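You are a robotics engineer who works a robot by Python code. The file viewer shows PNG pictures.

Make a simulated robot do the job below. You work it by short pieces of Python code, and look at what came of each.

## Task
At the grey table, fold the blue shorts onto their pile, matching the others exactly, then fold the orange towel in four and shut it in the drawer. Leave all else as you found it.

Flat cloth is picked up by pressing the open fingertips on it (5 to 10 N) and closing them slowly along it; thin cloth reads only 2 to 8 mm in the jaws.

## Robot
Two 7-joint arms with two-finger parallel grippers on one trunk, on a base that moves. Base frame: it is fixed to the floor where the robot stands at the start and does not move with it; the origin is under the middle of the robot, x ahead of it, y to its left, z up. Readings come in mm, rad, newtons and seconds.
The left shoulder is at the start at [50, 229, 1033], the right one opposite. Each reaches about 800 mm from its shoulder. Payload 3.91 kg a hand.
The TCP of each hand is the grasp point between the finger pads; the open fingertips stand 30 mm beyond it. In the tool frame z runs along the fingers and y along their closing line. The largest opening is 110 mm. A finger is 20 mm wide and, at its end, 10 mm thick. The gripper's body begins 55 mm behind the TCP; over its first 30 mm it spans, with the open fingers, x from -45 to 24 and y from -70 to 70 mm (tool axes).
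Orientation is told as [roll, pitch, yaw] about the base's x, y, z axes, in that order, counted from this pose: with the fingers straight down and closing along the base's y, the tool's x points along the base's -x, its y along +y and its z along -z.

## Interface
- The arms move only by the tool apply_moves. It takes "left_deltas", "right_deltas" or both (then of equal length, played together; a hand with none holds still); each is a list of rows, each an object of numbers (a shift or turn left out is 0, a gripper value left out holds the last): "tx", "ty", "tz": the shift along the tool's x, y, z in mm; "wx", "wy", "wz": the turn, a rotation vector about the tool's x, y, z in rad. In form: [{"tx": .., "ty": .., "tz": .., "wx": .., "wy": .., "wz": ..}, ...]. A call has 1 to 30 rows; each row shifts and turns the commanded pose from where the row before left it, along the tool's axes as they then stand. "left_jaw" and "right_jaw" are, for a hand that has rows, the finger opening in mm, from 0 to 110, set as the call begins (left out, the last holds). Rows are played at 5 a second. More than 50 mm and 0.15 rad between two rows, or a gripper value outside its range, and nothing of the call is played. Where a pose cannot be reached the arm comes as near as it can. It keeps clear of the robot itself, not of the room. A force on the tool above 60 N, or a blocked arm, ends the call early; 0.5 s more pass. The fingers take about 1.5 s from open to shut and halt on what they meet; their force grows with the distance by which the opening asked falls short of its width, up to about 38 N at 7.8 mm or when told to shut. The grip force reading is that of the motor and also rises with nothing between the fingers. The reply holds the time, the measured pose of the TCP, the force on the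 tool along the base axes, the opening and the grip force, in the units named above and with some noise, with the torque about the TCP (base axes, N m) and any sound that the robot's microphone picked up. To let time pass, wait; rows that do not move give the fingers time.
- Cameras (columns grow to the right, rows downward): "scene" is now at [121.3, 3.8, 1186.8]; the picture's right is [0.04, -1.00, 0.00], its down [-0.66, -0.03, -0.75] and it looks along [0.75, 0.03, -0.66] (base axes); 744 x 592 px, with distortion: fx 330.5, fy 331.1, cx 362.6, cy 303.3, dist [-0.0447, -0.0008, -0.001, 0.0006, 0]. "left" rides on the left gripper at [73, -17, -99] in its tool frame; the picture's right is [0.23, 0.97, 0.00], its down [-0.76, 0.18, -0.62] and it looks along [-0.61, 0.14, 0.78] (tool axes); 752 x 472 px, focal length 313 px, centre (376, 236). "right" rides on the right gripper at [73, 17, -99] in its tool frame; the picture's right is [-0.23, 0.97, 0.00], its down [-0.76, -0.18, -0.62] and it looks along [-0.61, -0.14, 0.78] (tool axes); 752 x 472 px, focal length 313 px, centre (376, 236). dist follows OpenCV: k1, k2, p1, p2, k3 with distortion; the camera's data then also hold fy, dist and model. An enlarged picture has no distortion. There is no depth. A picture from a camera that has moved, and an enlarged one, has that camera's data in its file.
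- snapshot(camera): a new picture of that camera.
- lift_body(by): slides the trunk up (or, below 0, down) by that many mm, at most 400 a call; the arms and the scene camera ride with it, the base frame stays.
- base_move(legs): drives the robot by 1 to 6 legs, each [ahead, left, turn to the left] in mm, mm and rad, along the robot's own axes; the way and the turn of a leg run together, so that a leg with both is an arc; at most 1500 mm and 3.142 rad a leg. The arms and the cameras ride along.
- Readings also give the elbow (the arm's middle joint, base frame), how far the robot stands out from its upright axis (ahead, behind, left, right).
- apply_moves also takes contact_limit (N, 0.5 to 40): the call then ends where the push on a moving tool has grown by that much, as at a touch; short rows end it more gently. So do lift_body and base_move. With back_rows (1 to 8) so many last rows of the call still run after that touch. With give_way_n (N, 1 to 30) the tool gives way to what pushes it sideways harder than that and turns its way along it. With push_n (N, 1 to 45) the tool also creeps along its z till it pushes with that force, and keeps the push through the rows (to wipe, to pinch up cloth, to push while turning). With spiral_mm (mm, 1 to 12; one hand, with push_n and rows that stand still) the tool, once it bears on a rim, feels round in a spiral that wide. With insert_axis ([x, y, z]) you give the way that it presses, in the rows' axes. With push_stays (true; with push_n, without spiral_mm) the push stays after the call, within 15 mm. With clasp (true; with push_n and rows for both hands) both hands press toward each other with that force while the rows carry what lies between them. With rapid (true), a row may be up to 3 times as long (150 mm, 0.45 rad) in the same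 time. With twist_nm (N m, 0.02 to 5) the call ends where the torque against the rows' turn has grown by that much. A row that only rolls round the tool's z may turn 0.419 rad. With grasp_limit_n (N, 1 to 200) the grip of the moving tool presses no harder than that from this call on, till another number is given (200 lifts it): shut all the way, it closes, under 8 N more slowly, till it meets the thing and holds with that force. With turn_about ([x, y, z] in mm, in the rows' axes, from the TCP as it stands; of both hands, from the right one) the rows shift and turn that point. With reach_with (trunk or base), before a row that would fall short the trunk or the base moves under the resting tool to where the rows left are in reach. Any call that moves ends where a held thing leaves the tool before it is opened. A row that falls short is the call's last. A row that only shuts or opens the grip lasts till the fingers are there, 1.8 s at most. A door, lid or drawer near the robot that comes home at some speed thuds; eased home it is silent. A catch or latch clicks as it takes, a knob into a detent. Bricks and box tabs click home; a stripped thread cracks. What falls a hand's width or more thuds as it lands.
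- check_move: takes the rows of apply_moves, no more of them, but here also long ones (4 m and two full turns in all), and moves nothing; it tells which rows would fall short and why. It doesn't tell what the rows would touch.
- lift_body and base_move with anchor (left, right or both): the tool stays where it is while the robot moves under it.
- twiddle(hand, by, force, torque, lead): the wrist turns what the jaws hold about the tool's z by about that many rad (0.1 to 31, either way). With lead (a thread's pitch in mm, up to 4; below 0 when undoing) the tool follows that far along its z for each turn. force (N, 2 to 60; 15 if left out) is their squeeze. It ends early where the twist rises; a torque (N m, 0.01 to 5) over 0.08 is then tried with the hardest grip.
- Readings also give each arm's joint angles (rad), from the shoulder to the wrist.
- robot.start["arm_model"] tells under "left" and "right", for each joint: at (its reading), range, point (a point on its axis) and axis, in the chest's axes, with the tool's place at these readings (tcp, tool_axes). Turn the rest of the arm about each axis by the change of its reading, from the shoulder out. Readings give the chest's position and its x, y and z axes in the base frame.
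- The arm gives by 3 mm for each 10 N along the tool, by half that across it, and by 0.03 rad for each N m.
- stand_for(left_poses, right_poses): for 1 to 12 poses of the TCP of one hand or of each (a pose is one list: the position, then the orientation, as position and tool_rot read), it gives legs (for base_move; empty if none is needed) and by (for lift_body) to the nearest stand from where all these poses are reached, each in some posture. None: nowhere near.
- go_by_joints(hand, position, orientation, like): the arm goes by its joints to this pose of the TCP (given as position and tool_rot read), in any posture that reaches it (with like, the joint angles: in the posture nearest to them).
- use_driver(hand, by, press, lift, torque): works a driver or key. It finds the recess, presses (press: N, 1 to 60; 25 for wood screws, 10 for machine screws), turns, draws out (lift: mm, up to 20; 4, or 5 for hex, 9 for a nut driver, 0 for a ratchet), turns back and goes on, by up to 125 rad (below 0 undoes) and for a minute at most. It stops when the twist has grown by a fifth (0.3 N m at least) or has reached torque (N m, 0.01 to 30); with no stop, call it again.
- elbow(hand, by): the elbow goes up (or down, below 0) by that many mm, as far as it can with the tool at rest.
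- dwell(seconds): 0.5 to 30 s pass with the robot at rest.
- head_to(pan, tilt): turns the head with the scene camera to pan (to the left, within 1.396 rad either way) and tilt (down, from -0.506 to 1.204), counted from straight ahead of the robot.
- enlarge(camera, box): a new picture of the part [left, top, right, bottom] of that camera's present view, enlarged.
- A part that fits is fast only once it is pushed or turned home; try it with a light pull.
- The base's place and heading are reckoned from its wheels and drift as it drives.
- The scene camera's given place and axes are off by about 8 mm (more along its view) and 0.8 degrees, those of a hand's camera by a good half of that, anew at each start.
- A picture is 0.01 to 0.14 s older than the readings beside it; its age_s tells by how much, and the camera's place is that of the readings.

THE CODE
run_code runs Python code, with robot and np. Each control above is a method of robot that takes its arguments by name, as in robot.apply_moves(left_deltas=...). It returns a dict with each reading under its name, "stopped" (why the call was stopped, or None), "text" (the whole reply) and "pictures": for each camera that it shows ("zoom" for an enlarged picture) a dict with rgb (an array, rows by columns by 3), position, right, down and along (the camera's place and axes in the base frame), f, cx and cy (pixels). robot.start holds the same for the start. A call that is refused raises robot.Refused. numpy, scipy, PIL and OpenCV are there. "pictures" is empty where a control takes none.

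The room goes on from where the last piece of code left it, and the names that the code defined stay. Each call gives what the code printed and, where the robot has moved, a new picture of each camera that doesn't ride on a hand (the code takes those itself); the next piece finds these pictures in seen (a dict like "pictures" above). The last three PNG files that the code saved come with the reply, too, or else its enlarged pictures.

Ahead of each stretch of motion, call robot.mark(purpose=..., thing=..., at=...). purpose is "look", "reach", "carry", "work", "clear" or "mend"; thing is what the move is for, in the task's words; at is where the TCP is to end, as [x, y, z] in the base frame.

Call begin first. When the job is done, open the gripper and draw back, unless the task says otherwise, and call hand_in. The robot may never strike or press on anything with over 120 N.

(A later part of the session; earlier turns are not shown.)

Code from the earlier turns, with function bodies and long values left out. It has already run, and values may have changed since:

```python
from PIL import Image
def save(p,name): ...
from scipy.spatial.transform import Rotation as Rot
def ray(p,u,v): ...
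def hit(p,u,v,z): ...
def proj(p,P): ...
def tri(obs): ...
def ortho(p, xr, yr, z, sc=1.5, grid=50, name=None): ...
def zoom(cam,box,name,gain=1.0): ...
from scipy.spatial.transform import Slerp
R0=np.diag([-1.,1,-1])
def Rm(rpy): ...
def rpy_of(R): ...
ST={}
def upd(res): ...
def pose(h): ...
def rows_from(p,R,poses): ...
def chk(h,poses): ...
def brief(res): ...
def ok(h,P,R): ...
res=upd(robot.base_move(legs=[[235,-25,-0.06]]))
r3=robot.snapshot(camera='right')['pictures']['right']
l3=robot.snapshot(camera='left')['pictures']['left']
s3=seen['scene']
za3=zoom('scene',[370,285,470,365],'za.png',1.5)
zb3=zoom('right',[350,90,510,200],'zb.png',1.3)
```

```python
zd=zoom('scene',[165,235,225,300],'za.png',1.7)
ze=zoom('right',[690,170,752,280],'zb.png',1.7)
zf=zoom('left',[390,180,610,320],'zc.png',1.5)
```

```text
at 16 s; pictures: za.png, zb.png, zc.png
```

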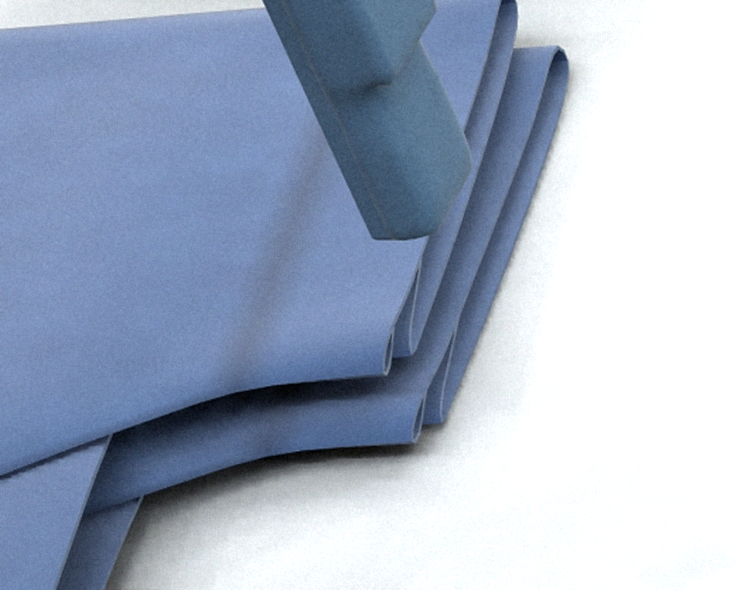

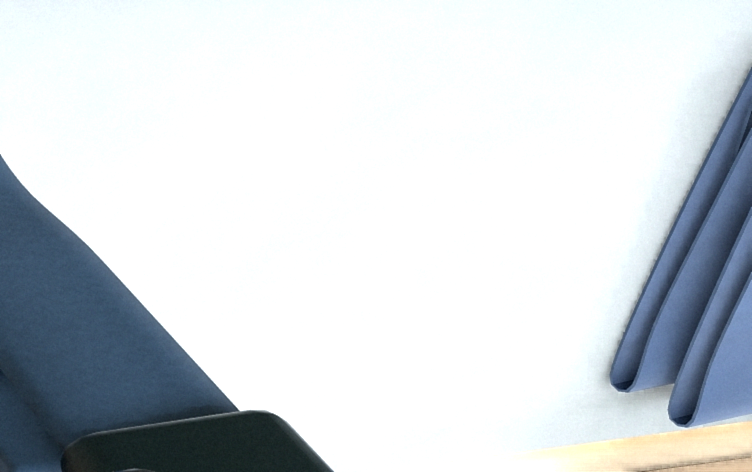

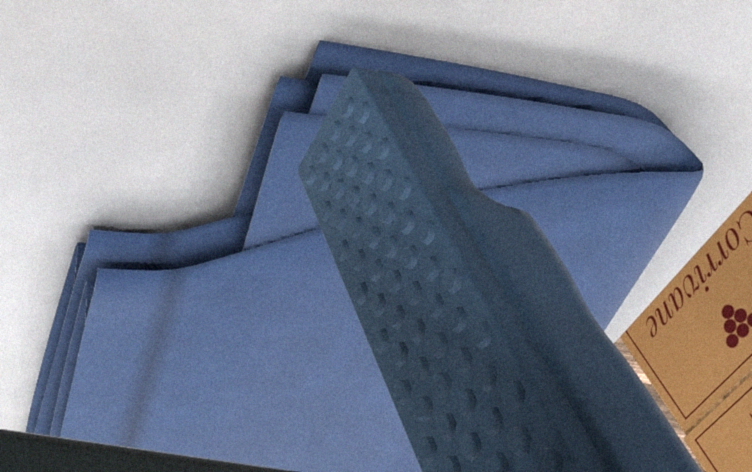

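```python
zg=zoom('scene',[305,320,405,410],'za.png',1.7)
zh=zoom('right',[440,0,600,140],'zb.png',1.4)
zi=zoom('scene',[355,370,455,450],'zc.png',1.7)
```

```text
at 16 s; pictures: za.png, zb.png, zc.png
```

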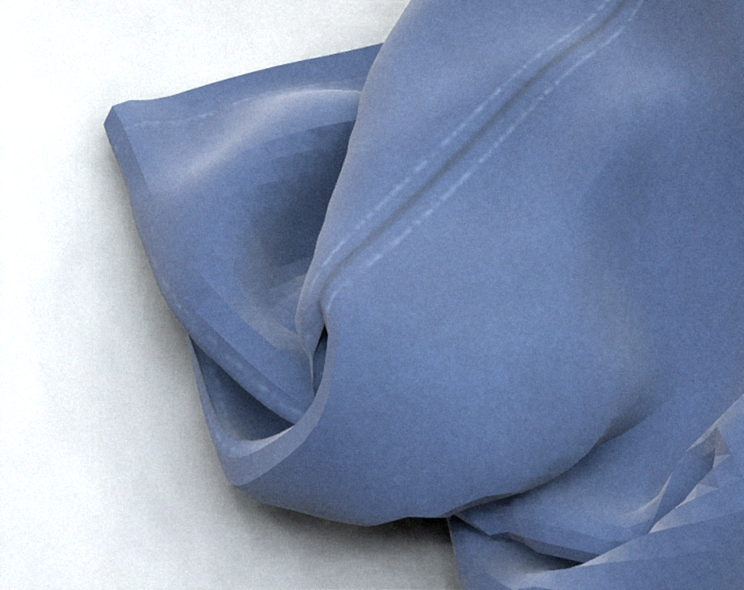

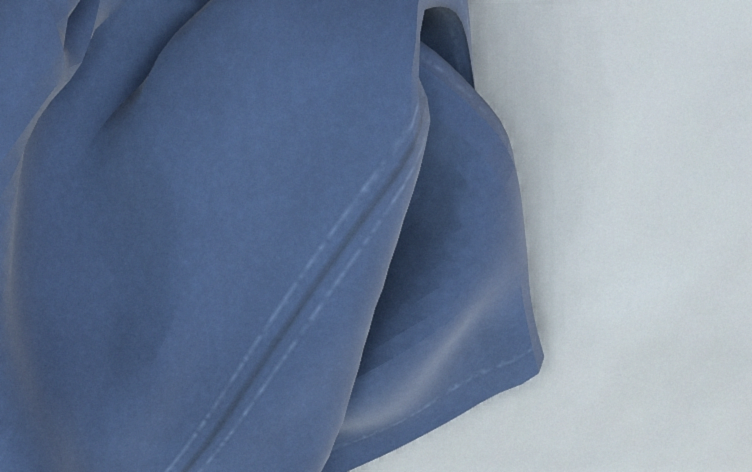

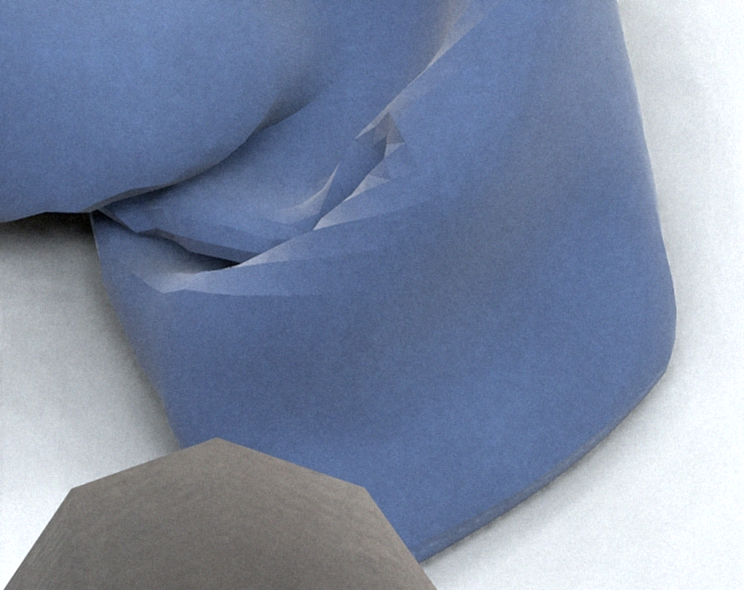

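```python
from scipy.interpolate import PchipInterpolator
def plan(starts,ways,step=40.,rstep=0.13,ease=True,n=None):
    """ways: {hand:[(pos,R),...]} with the same count per hand; returns {hand:[(pos,R)]}"""
    hs=list(ways); m=len(ways[hs[0]])
    P={h:np.array([starts[h][0]]+[np.array(w[0],float) for w in ways[h]]) for h in hs}
    Q={h:Rot.from_matrix(np.array([starts[h][1]]+[w[1] for w in ways[h]])) for h in hs}
    seg=[]
    for i in range(m):
        c=1e-3
        for h in hs:
            c=max(c,np.linalg.norm(P[h][i+1]-P[h][i])/step,(Q[h][i].inv()*Q[h][i+1]).magnitude()/rstep)
        seg.append(c)
    T=np.concatenate([[0],np.cumsum(seg)])
    N=n or max(1,int(np.ceil(T[-1]+(1.5 if ease and T[-1]>1.5 else 0))))
    while True:
        w=np.ones(N)
        if ease and N>=4: w[0]=0.55;w[-1]=0.4;w[-2]=0.8
        t=np.cumsum(w)/w.sum()*T[-1]; t[-1]=T[-1]
        out={};good=True
        for h in hs:
            f=PchipInterpolator(T,P[h]) if m>1 else (lambda tt,h=h:P[h][0]+np.outer(tt/T[-1],P[h][1]-P[h][0]))
            pp=f(t);qq=Slerp(T,Q[h])(t).as_matrix()
            out[h]=list(zip(pp,qq))
            for r_ in rows_from(*starts[h],out[h]):
                if np.linalg.norm([r_['tx'],r_['ty'],r_['tz']])>49.5 or np.linalg.norm([r_['wx'],r_['wy'],r_['wz']])>0.148: good=False
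        if good: return out
        N+=1
def move(left=None,right=None,step=40.,rstep=0.13,lj=None,rj=None,ease=True,hold=0,check=True,dry=False,quiet=False,n=None,**kw):
    ways={}
    if left is not None: ways['left']=left
    if right is not None: ways['right']=right
    starts={h:pose(h) for h in ways}
    pl=plan(starts,ways,step,rstep,ease,n)
    rows={h:rows_from(*starts[h],pl[h])+[dict(tx=0.)]*hold for h in ways}
    N=len(next(iter(rows.values())))
    if check or dry:
        if N<=30: c=robot.check_move(**{h+'_deltas':rows[h] for h in ways})
        else:
            idx=np.unique(np.linspace(0,N-hold-1,28).astype(int))
            c=robot.check_move(**{h+'_deltas':rows_from(*starts[h],[pl[h][i] for i in idx]) for h in ways})
        if dry: print(N,'rows:',c['text']); return c
        if 'every row is in reach' not in c['text']:
            print('NOT MOVED',c['text']); raise RuntimeError('reach')
    for i in range(0,N,30):
        a={h+'_deltas':rows[h][i:i+30] for h in ways}
        if i==0:
            if lj is not None: a['left_jaw']=lj
            if rj is not None: a['right_jaw']=rj
        res=upd(robot.apply_moves(**a,**kw))
        if res['stopped']: break
    if not quiet: brief(res)
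    return res
def snap(cam,name=None,gain=1.0):
    p=robot.snapshot(camera=cam)['pictures'][cam]
    if name: Image.fromarray(np.clip(p['rgb'].astype(float)*gain,0,255).astype(np.uint8)).save(name)
    return p
robot.mark(purpose='reach',thing='blue shorts',at=[965,540,965])
move(right=[((965,540,965),Rm([0,0,1.45]))],rj=70)
r4=snap('right','r.png',1.2)
zr4=zoom('right',[250,110,530,290],'zb.png',1.4)
```

```text
NOT MOVED right hand would fall short: row 8, 9, 10, 11, 12, 13, 14 (row 8: joint 7 at its end (1 is at the shoulder); short by 15.0 mm and 0.105 rad; another posture of the arm reaches the last pose; with reach_with the robot looks for a place from which the rows are in reach)
Traceback (most recent call last):
  File "code14", line 59, in <module>
    move(right=[((965,540,965),Rm([0,0,1.45]))],rj=70)
    ~~~~^^^^^^^^^^^^^^^^^^^^^^^^^^^^^^^^^^^^^^^^^^^^^^
  File "code14", line 44, in move
    print('NOT MOVED',c['text']); raise RuntimeError('reach')
                                  ^^^^^^^^^^^^^^^^^^^^^^^^^^^
RuntimeError: reach
at 16 s; pictures: scene
```

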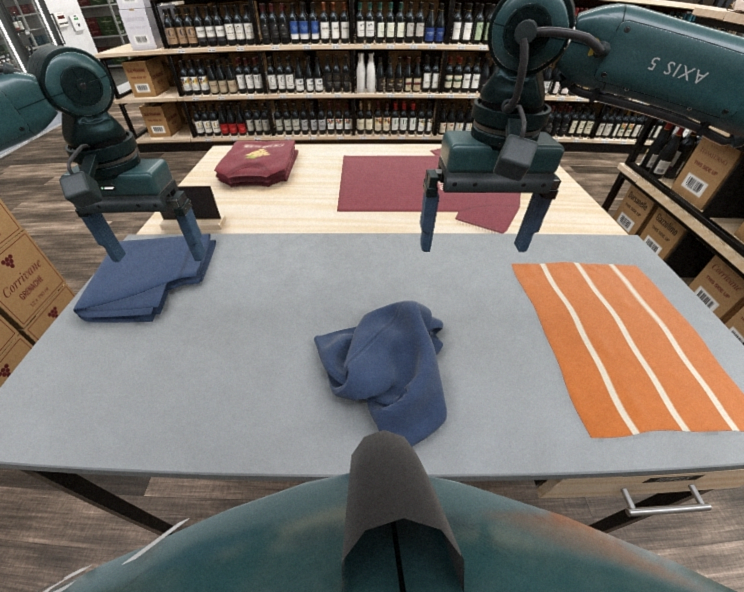

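```python
AM=robot.start['arm_model']
def fk(h,q,chest=None):
    m=AM[h]; T=np.eye(4); pts=[];axs=[]
    for i in range(7):
        p=np.array(m['point'][i]);a=np.array(m['axis'][i]);a=a/np.linalg.norm(a)
        pts.append(T[:3,:3]@p+T[:3,3]);axs.append(T[:3,:3]@a)
        Rr=Rot.from_rotvec(a*(q[i]-m['at'][i])).as_matrix()
        Ti=np.eye(4);Ti[:3,:3]=Rr;Ti[:3,3]=p-Rr@p
        T=T@Ti
    tcp=T[:3,:3]@np.array(m['tcp'])+T[:3,3]; R=T[:3,:3]@np.array(m['tool_axes']).T
    if chest is None: C=np.array(ST['chest axes']).T; c=np.array(ST['chest position'])
    else: c=np.array(chest[:3],float); C=Rot.from_euler('z',chest[3]).as_matrix()
    return C@tcp+c,C@R,np.array(pts)@C.T+c,np.array(axs)@C.T
from scipy.optimize import least_squares
def ik(h,P,R,q0,chest=None,w=0.5):
    rg=np.array(AM[h]['range']); q0=np.clip(np.array(q0,float),rg[:,0]+0.031,rg[:,1]-0.031)
    def f(q):
        p,Rq,_,_=fk(h,q,chest)
        return np.concatenate([p-P,300*Rot.from_matrix(Rq@R.T).as_rotvec(),w*(q-q0)])
    s=least_squares(f,q0,bounds=(rg[:,0]+0.03,rg[:,1]-0.03))
    e=f(s.x)
    return s.x,np.linalg.norm(e[:3]),np.linalg.norm(e[3:6])/300
np.set_printoptions(precision=2,suppress=True,linewidth=150)
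q=np.array(ST['right_joint angles']); print(fk('right',q)[0],ST['right_position'])
qf=q.copy(); qf[4]+=np.pi; qf[5]*=-1; qf[6]+=np.pi
print(fk('right',qf)[0])
qt,e,er=ik('right',np.array([965,540,975]),Rm([0,0,1.45]),qf); print(qt,e,er,fk('right',qt)[2][3])
for s in np.linspace(0,1,7): print(fk('right',q+(qt-q)*s)[0])
```

```text
[ 895.31  624.09 1166.9 ] [895.8, 624.4, 1167.3]
[ 895.32  624.15 1166.93]
[ 1.49  0.65 -1.73  1.39  1.55 -1.35 -0.75] 0.0020040357088248186 6.7405607747372606e-06 [ 727.27  367.81 1230.31]
[ 895.31  624.09 1166.9 ]
[ 885.96  731.54 1183.53]
[ 938.93  781.45 1245.63]
[1042.31  747.67 1262.42]
[1115.01  659.44 1185.13]
[1085.85  577.06 1057.63]
[965. 540. 975.]
at 16 s; pictures: none, as the robot has not moved
```

```python
robot.mark(purpose='reach',thing='blue shorts',at=[965,540,975])
res=upd(robot.go_by_joints(hand='right',position=[965,540,975],orientation=[0,0,1.45],like=[float(x) for x in qt]))
brief(res); print(res['right_joint angles'])
r4=snap('right','r.png',1.2)
zr4=zoom('right',[250,110,530,290],'zb.png',1.4)
```

```text
t 20.4 stopped None
  left [949.3, 1052.9, 1124.2] [0.004, 0.007, -0.056] F [0.1, -0.1, -0.2] gap 109.9 0.1 elb [714.9, 1235.1, 1275.0]
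  right [964.8, 539.6, 975.0] [0.002, -0.004, 1.45] F [0.2, -0.1, 0.2] gap 109.9 0.1 elb [726.0, 366.9, 1222.0]
  base [444.3, 785.1, -0.053] chest z 1253.9
[1.456, 0.654, -1.674, 1.386, 1.515, -1.382, -0.761]
at 20 s; pictures: scene, r.png, zb.png
```

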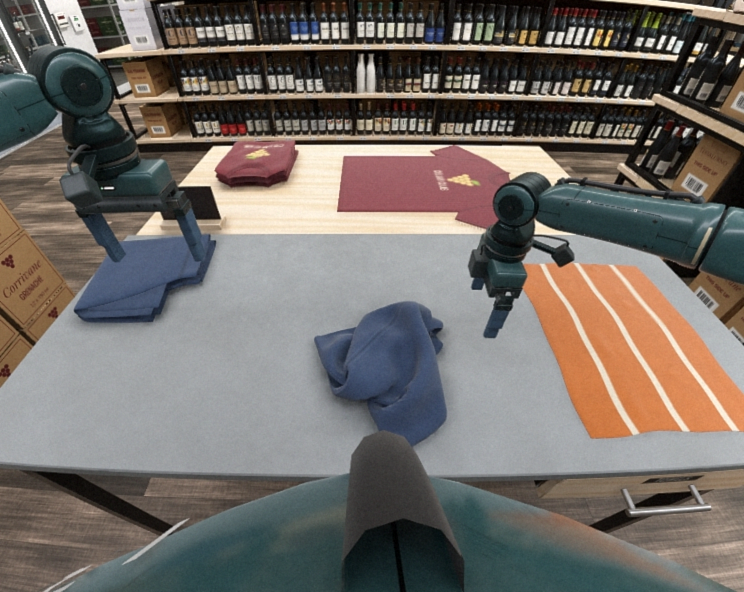

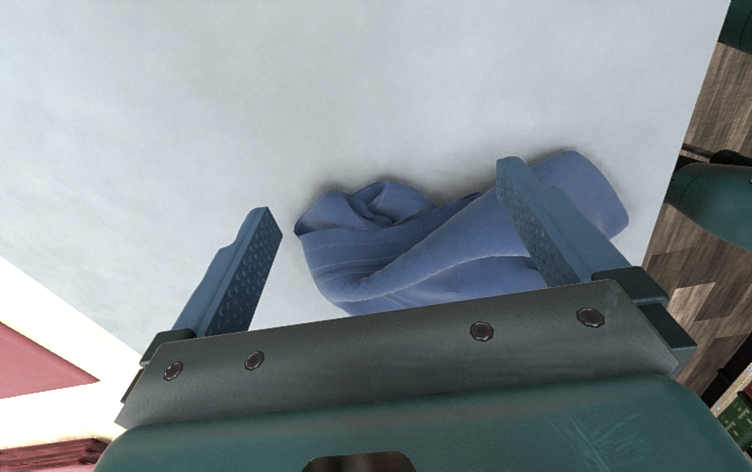

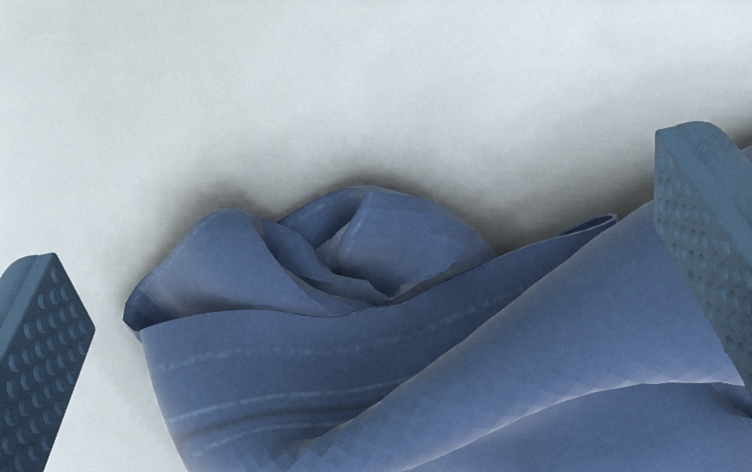

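```python
s4=seen['scene']
zr5=zoom('right',[420,150,545,260],'za.png',1.5)
zl5=zoom('left',[0,0,230,140],'zb.png',1.5)
zs5=zoom('scene',[320,345,380,405],'zc.png',1.8)
for z in (830,845,860): print(z,hit(zr4,615,218,z),hit(zr4,140,328,z))
print('far curl edge', tri([(zr4,140,328),(zb3,232,438),(za3,456,205)]))
```

```text
830 [900.4  639.36 830.  ] [1077.69  626.07  830.  ]
845 [902.85 628.9  845.  ] [1069.27  616.43  845.  ]
860 [905.3  618.44 860.  ] [1060.86  606.78  860.  ]
far curl edge (array([1057.25,  603.83,  860.37]), [[5.2, -8.7], [-14.7, -12.3], [-19.5, -26.1]])
at 20 s; pictures: za.png, zb.png, zc.png
```

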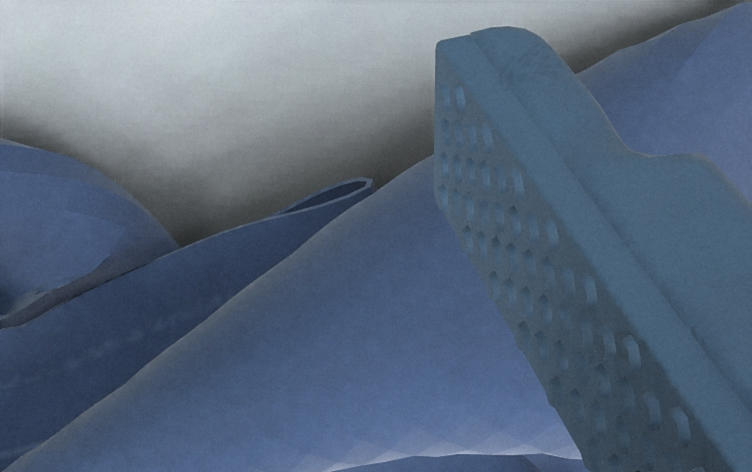

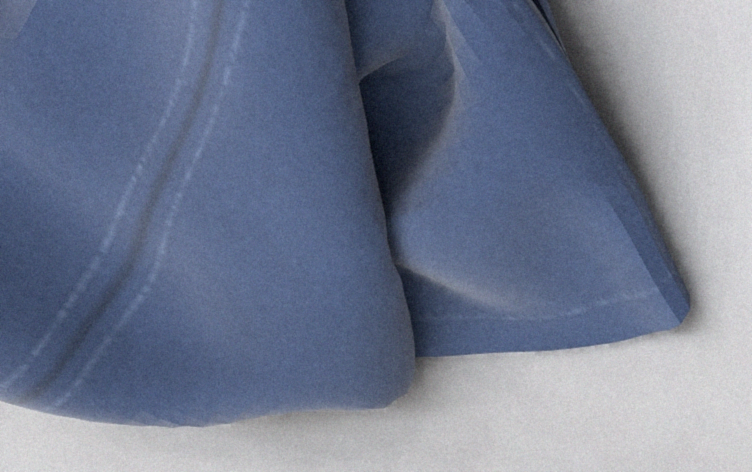

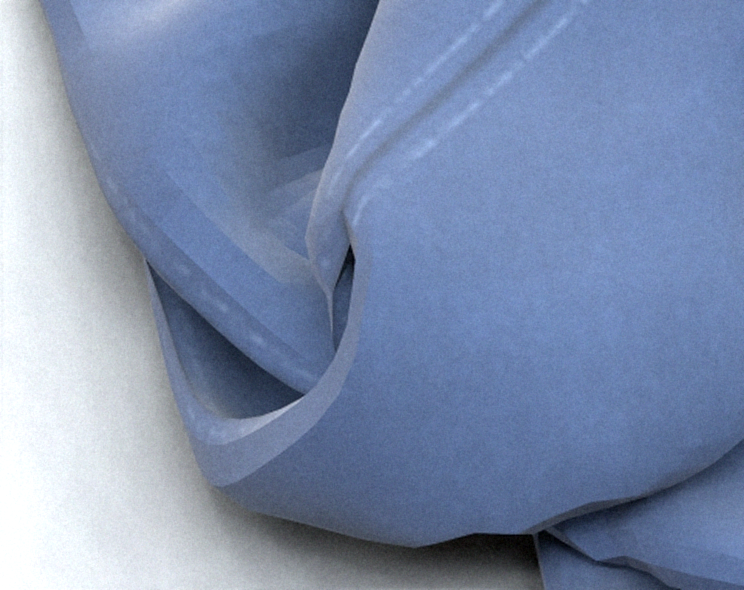

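```python
def curve3d(p1,pts1,p2,pts2):
    # for each point of view 1 find the best match on the polyline of view 2
    pts2=np.array(pts2,float); t=np.linspace(0,len(pts2)-1,400)
    d=np.stack([np.interp(t,np.arange(len(pts2)),pts2[:,k]) for k in (0,1)],-1)
    for u,v in pts1:
        zs=np.arange(815,960,1.); P=np.array([hit(p1,u,v,z) for z in zs]); uv=proj(p2,P)
        D=np.linalg.norm(uv[:,None]-d[None],axis=-1); i,j=np.unravel_index(D.argmin(),D.shape)
        print((u,v),P[i],round(D.min(),1))
seam_r=[(672,0),(610,85),(545,190),(490,255),(455,305),(443,350),(435,395),(410,430)]
seam_l=[(210,10),(190,120),(150,220),(110,300),(65,365),(35,398)]
seam_s=[(0,415),(80,335),(150,290),(188,250),(205,195),(225,150),(255,122)]
curve3d(zb3,seam_r,zl5,seam_l)
print()
curve3d(zb3,seam_r,za3,seam_s)
zr6=zoom('right',[280,200,480,320],'za.png',1.5)
```

```text
(672, 0) [955.34 757.11 876.  ] 2.1
(610, 85) [974.89 740.2  872.  ] 0.5
(545, 190) [1000.82  719.43  871.  ] 1.6
(490, 255) [1018.59  701.54  867.  ] 0.4
(455, 305) [1032.25  688.62  867.  ] 0.7
(443, 350) [1043.07  681.91  874.  ] 1.1
(435, 395) [1052.62  676.13  884.  ] 1.3
(410, 430) [1064.37  666.42  882.  ] 28.6

(672, 0) [946.66 749.68 902.  ] 22.8
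(610, 85) [982.11 744.77 853.  ] 11.9
(545, 190) [1025.71  729.91  815.  ] 12.1
(490, 255) [976.44 689.31 954.  ] 0.3
(455, 305) [1010.47  684.07  909.  ] 0.1
(443, 350) [1018.63  677.81  918.  ] 0.1
(435, 395) [1049.06  675.65  890.  ] 16.0
(410, 430) [1081.17  667.91  855.  ] 11.6
at 20 s; pictures: za.png
```

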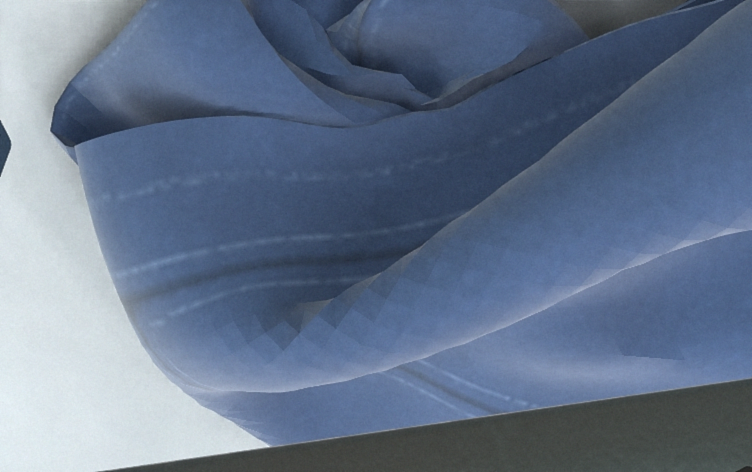

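```python
robot.mark(purpose='reach',thing='blue shorts',at=[1048,642,897])
Rg=Rm([0,-0.15,0.0])
move(right=[((1036,636,965),Rg),((1046,642,897),Rg)],rj=75,step=35)
r5=snap('right','r.png',1.2)
```

```text
t 23.8 stopped None
  left [949.3, 1052.8, 1124.3] [0.004, 0.007, -0.056] F [0.3, 0.2, 0.0] gap 109.9 0.1 elb [714.9, 1235.1, 1275.0]
  right [1046.6, 641.7, 896.5] [-0.007, -0.152, -0.002] F [0.0, -0.2, 0.8] gap 75.1 0.1 elb [771.1, 493.0, 1167.9]
  base [444.3, 785.1, -0.053] chest z 1254.0
   ["right joints allow a turn about the tool's z of: [2.443, -3.665]"]
at 24 s; pictures: scene, r.png
```

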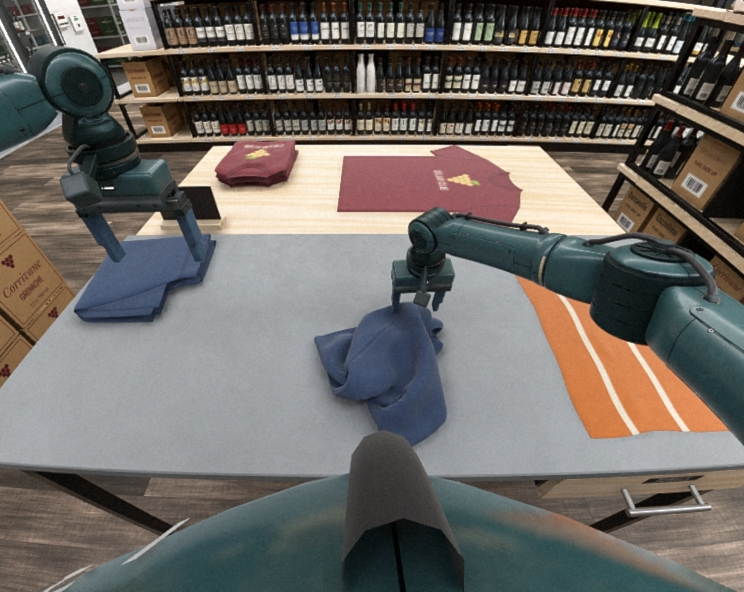

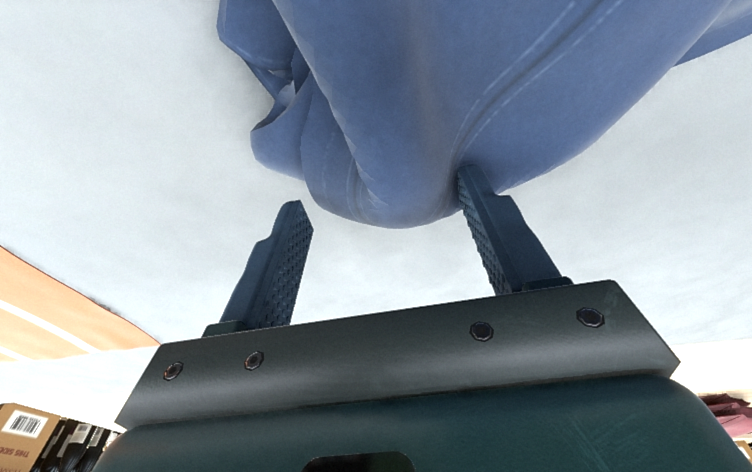

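```python
move(right=[((1035,642,886),Rg)],step=12,quiet=True)
res=upd(robot.apply_moves(right_deltas=[dict(tx=0.)]*7,right_jaw=0)); brief(res)
r5=snap('right','r.png',1.2)
```

```text
t 30.9 stopped None
  left [949.3, 1052.9, 1124.3] [0.004, 0.007, -0.056] F [0.2, 0.2, 0.0] gap 109.9 0.0 elb [714.9, 1235.1, 1275.0]
  right [1034.8, 642.8, 886.6] [0.006, -0.152, 0.007] F [-0.3, 0.4, 0.8] gap 6.3 7.1 elb [767.0, 481.9, 1163.0]
  base [444.3, 785.1, -0.053] chest z 1254.0
   ["right joints allow a turn about the tool's z of: [2.269, -3.665]"]
at 31 s; pictures: scene, r.png
```

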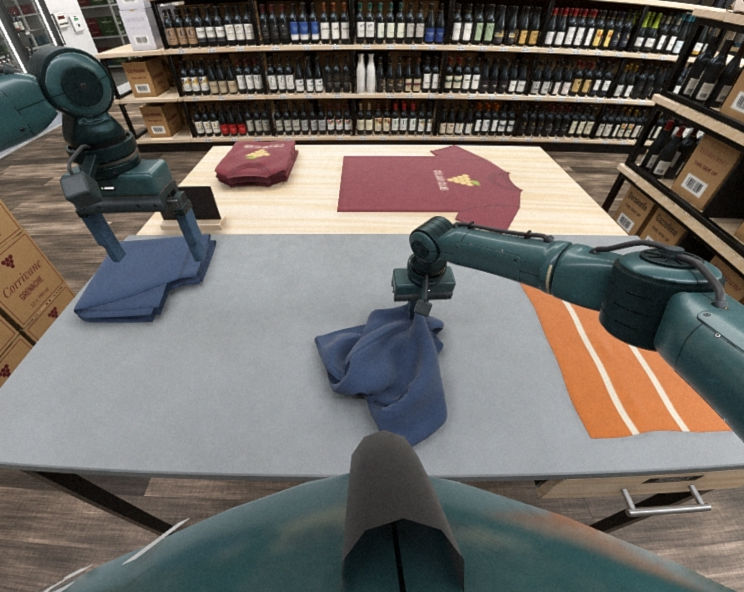

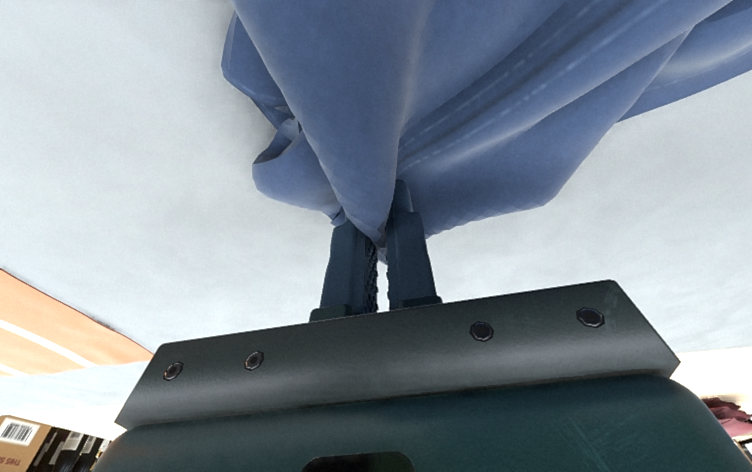

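```python
robot.mark(purpose='work',thing='blue shorts',at=[990,720,1340])
move(right=[((1010,680,1080),Rm([0,-0.3,0.05])),((990,720,1340),Rm([0,-0.8,0.1]))],step=35,hold=3)
l6=snap('left','l.png',1.2)
r6=snap('right','r.png',1.2)
```

```text
t 34.6 stopped None
  left [949.5, 1052.9, 1124.1] [0.004, 0.007, -0.056] F [0.0, -0.1, -0.3] gap 109.9 0.1 elb [714.9, 1235.1, 1275.0]
  right [992.0, 721.3, 1339.4] [-0.005, -0.797, 0.096] F [0.3, 0.0, -2.0] gap 5.9 6.4 elb [744.1, 447.0, 1377.0]
  base [444.3, 785.1, -0.053] chest z 1253.4
   ["right joints allow a turn about the tool's z of: [2.269, -4.014]"]
at 37 s; pictures: scene, l.png, r.png
```

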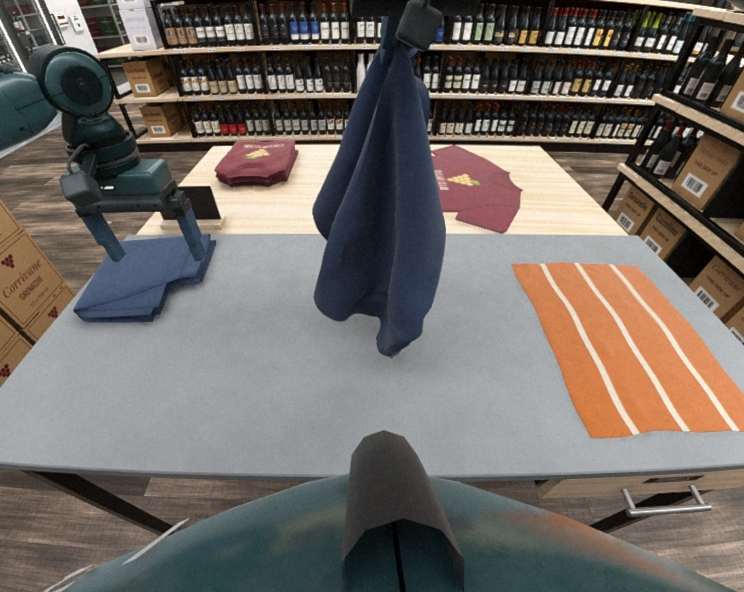

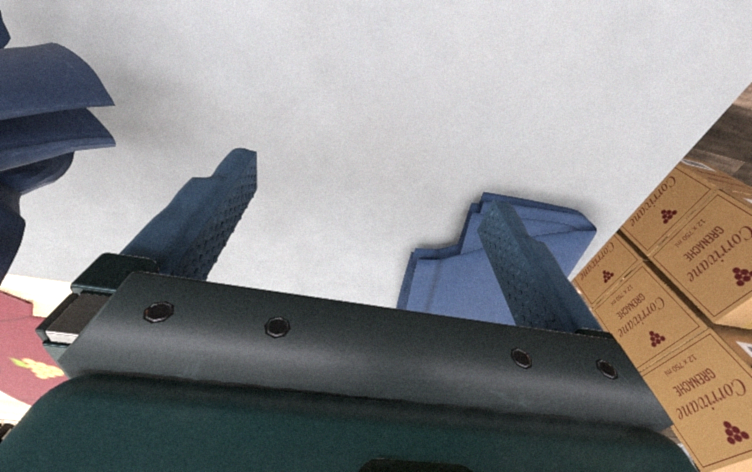

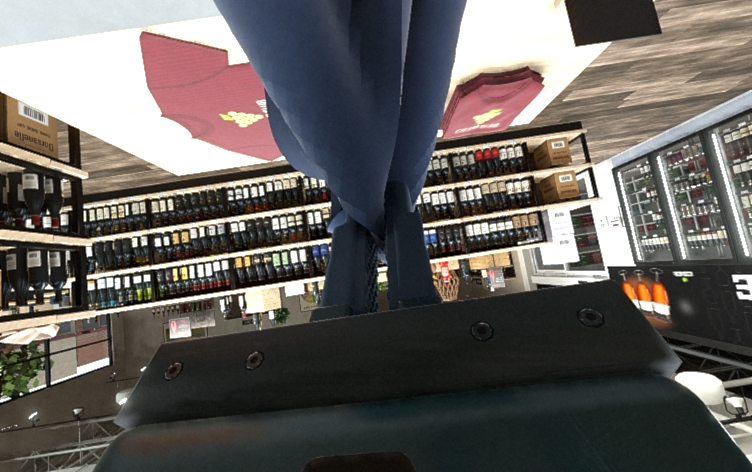

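```python
s6=seen['scene']
za6=zoom('scene',[280,0,480,200],'za.png',2.2)
zb6=zoom('scene',[280,180,480,370],'zb.png',2.0)
zc6=zoom('left',[0,0,240,290],'zc.png',1.6)
```

```text
at 42 s; pictures: za.png, zb.png, zc.png
```

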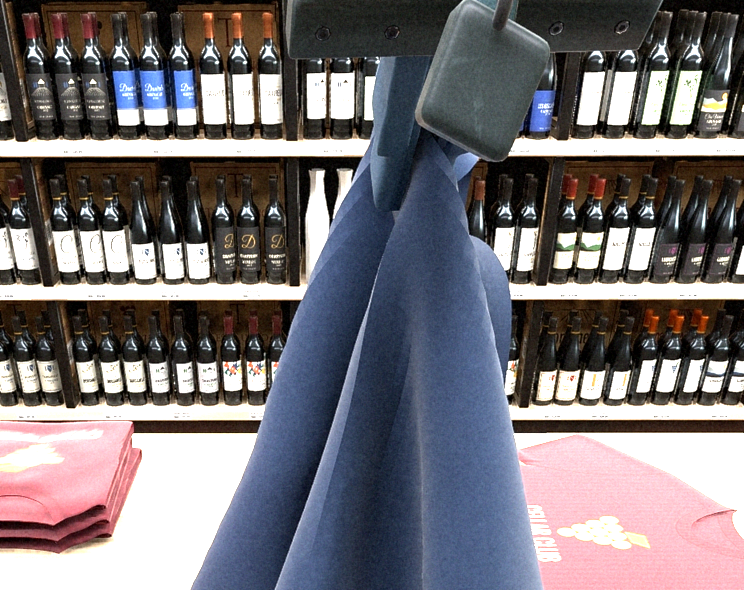

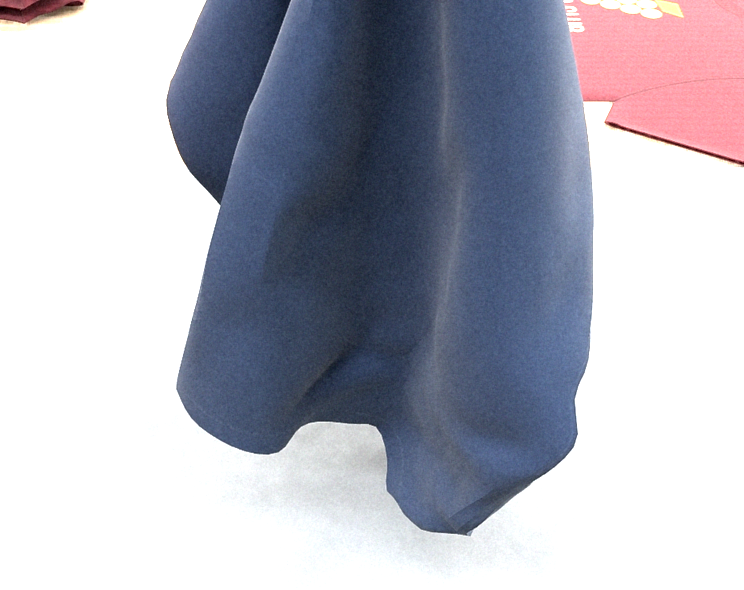

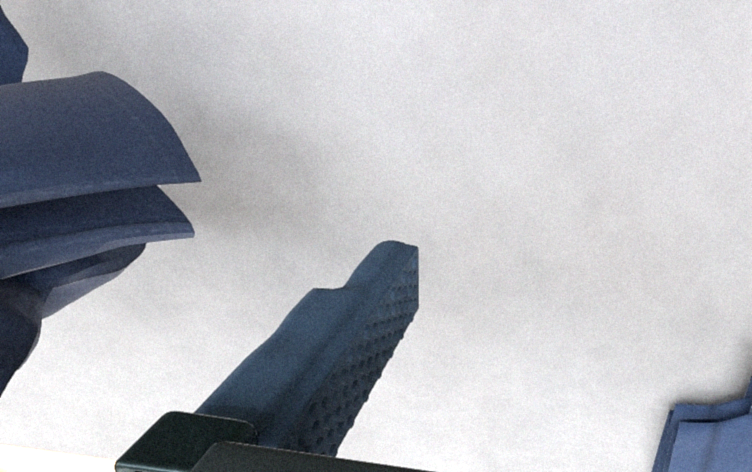

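```python
robot.mark(purpose='reach',thing='waistband corner of the blue shorts',at=[985,990,1150])
L=[((985,990,1150),Rm([0,-1.05,-1.3]))]
Rr=[((990,700,1345),Rm([0,-0.9,1.35]))]
move(left=L,right=Rr,dry=True)
move(left=L,right=Rr,rstep=0.1,hold=4,lj=70)
l7=snap('left','l.png',1.5)
za7=zoom('scene',[260,0,500,380],'za.png',1.8)
```

```text
14 rows: every row is in reach
t 48.2 stopped None
  left [985.0, 990.1, 1150.2] [0.007, -1.049, -1.306] F [-0.2, 0.0, 0.5] gap 69.9 0.0 elb [667.0, 1270.2, 1212.0]
  right [990.2, 700.2, 1344.1] [0.004, -0.897, 1.346] F [-0.3, 1.2, -2.7] gap 5.9 6.6 elb [752.2, 411.9, 1296.0]
  base [444.3, 785.1, -0.053] chest z 1253.5
   ["left joints allow a turn about the tool's z of: [2.094, -4.363]", "right joints allow a turn about the tool's z of: [3.84, -2.443]"]
at 51 s; pictures: scene, l.png, za.png
```

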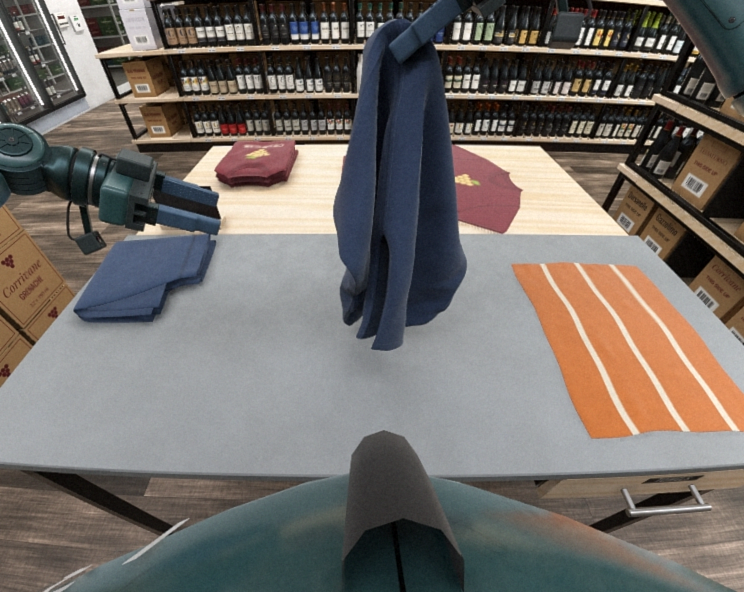

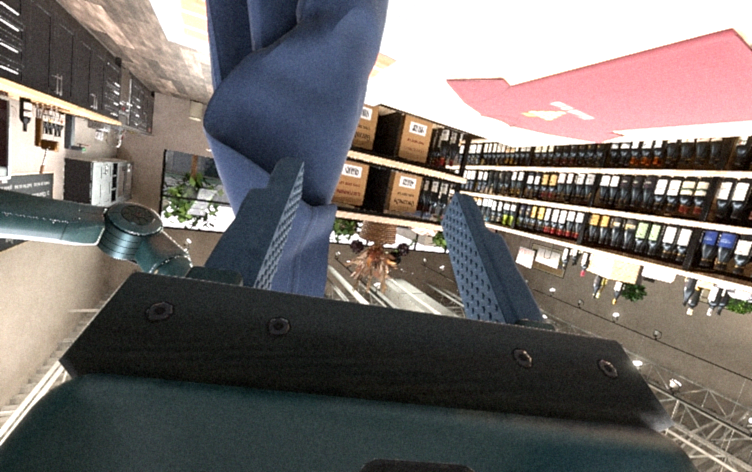

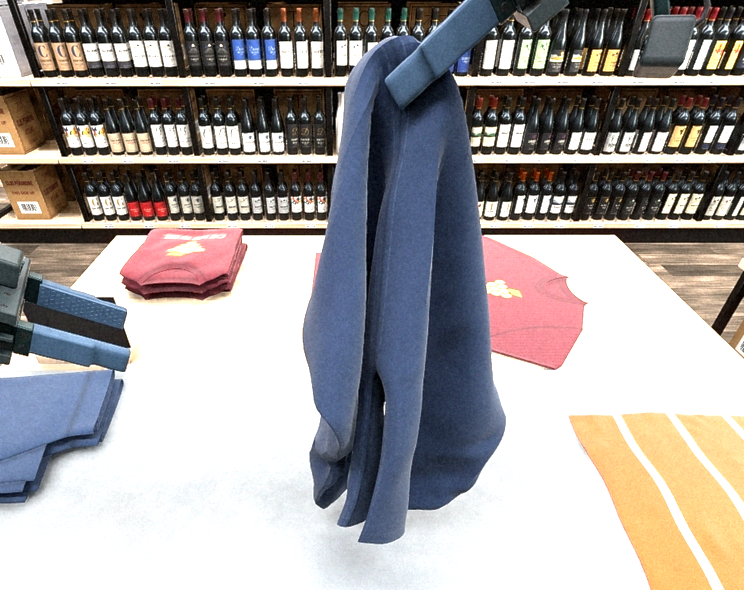

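```python
s7=seen['scene']
zl7=zoom('left',[150,60,420,300],'zb.png',2.2)
zl7b=zoom('left',[150,0,420,150],'zc.png',2.2)
za7=zoom('scene',[310,10,470,200],'za.png',2.2)
```

```text
at 53 s; pictures: zb.png, zc.png, za.png
```

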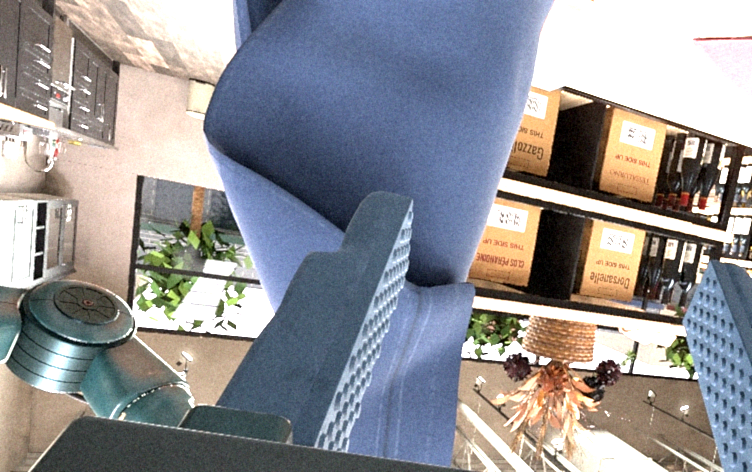

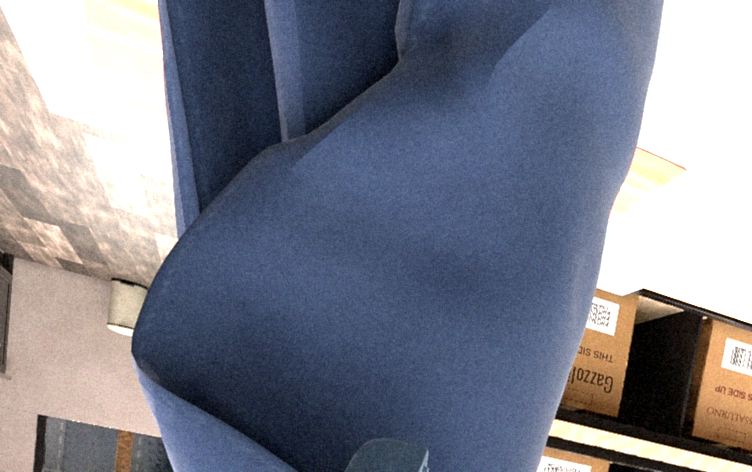

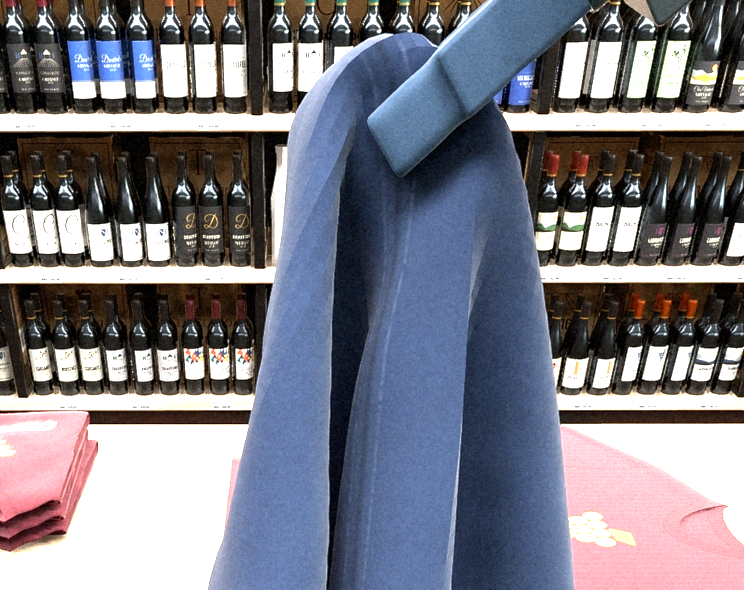

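```python
o,d=ray(zl7,473,284)
for y in (780,750,720,690): 
    P=o+d*(y-o[1])/d[1]; print(P,proj(s7,P))
o,d=ray(zl7,205,135)
for y in (800,780,750): 
    P=o+d*(y-o[1])/d[1]; print(P,proj(s7,P))
L=[((975,935,1150),Rm([0,-1.0,-2.05]))]
for Rr in ([((870,720,1345),Rm([0,-0.9,1.9]))],[((860,720,1345),Rm([0,-1.0,2.1]))],[((850,720,1345),Rm([0,-1.1,2.3]))]):
    move(left=L,right=Rr,dry=True)
```

```text
[1024.17  780.   1157.69] [[345.99 195.06]]
[1032.35  750.   1159.69] [[365.47 190.78]]
[1040.53  720.   1161.69] [[384.52 186.63]]
[1048.71  690.   1163.68] [[403.15 182.6 ]]
[ 895.52  800.   1114.24] [[333.48 272.71]]
[ 892.83  780.   1112.78] [[348.58 274.36]]
[ 888.79  750.   1110.61] [[371.29 276.86]]
8 rows: every row is in reach
8 rows: every row is in reach
9 rows: every row is in reach
at 53 s; pictures: scene
```

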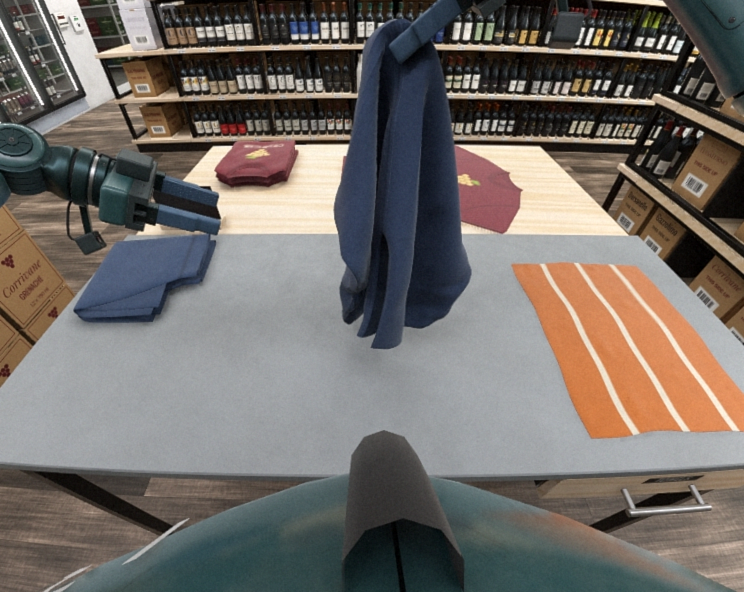

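```python
robot.mark(purpose='reach',thing='waistband corner of the blue shorts',at=[950,935,1165])
L=[((950,935,1165),Rm([0,-1.0,-2.05]))]
Rr=[((870,720,1345),Rm([0,-1.0,2.2]))]
move(left=L,right=Rr,rstep=0.08,step=25,hold=6)
l8=snap('left','l.png',1.6)
zl8=zoom('left',[240,60,520,300],'zb.png',2.0)
za8=zoom('scene',[260,0,520,420],'za.png',1.8)
```

```text
t 56.5 stopped None
  left [949.8, 934.9, 1164.9] [0.0, -1.005, -2.047] F [-0.3, 0.4, 0.4] gap 69.9 0.1 elb [751.0, 1192.9, 1214.0]
  right [869.8, 719.6, 1345.7] [-0.007, -0.997, 2.208] F [-0.6, 1.7, -3.3] gap 5.9 5.5 elb [769.0, 445.1, 1271.9]
  base [444.3, 785.1, -0.053] chest z 1253.4
   ["left joints allow a turn about the tool's z of: [1.745, -4.712]", "right joints allow a turn about the tool's z of: [4.189, -2.094]"]
at 58 s; pictures: scene, l.png, zb.png, za.png
```

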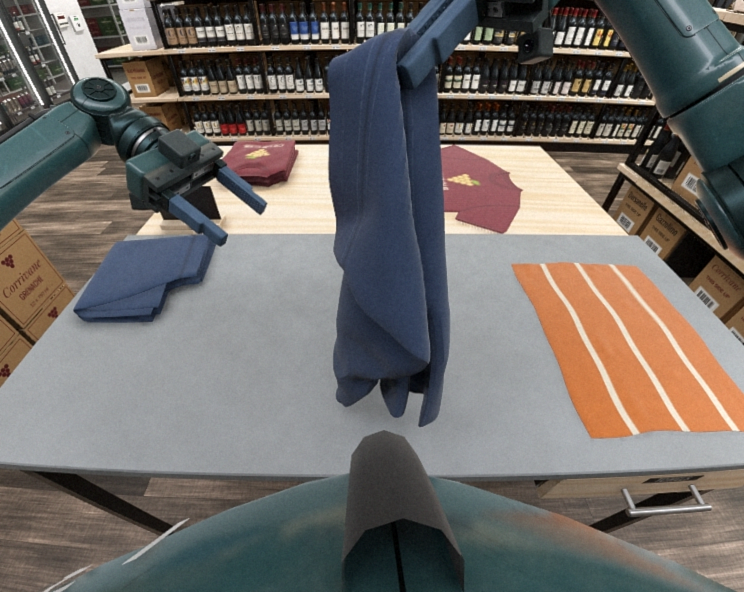

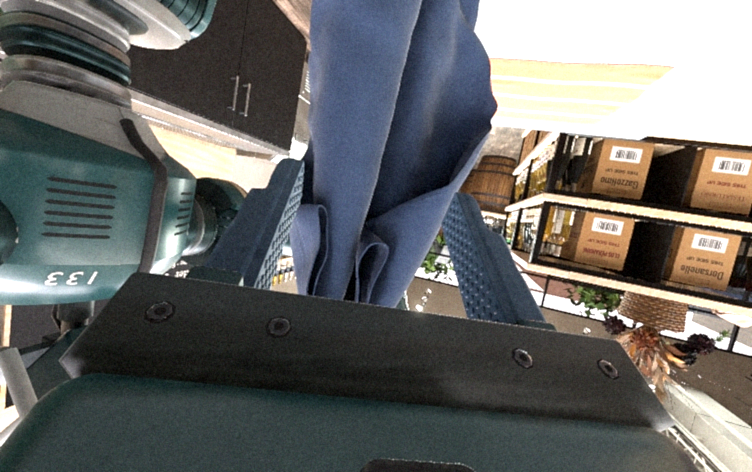

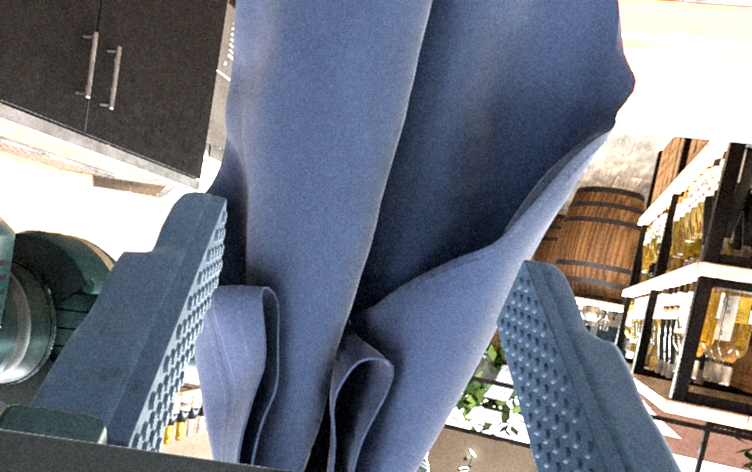

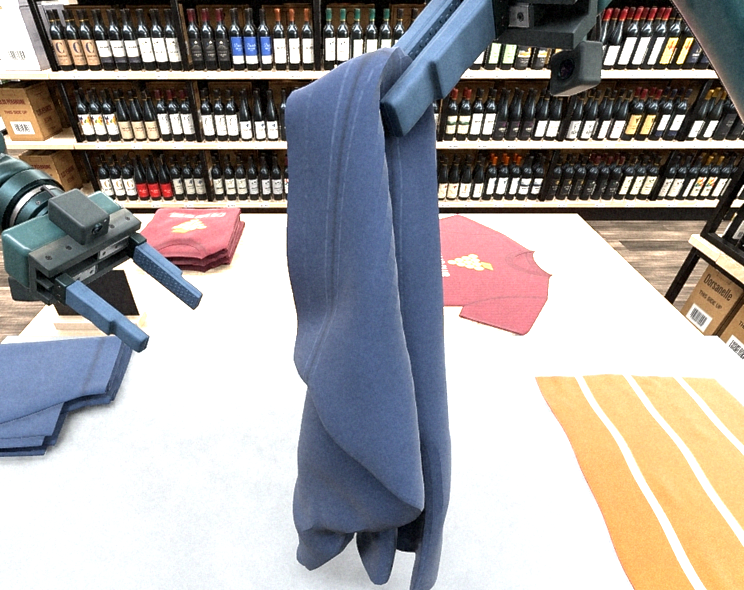

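```python
za8=zoom('scene',[310,200,390,300],'za.png',2.2)
zl8=zoom('left',[280,180,410,305],'zb.png',2.0)
s8=seen['scene']
```

```text
at 58 s; pictures: za.png, zb.png
```

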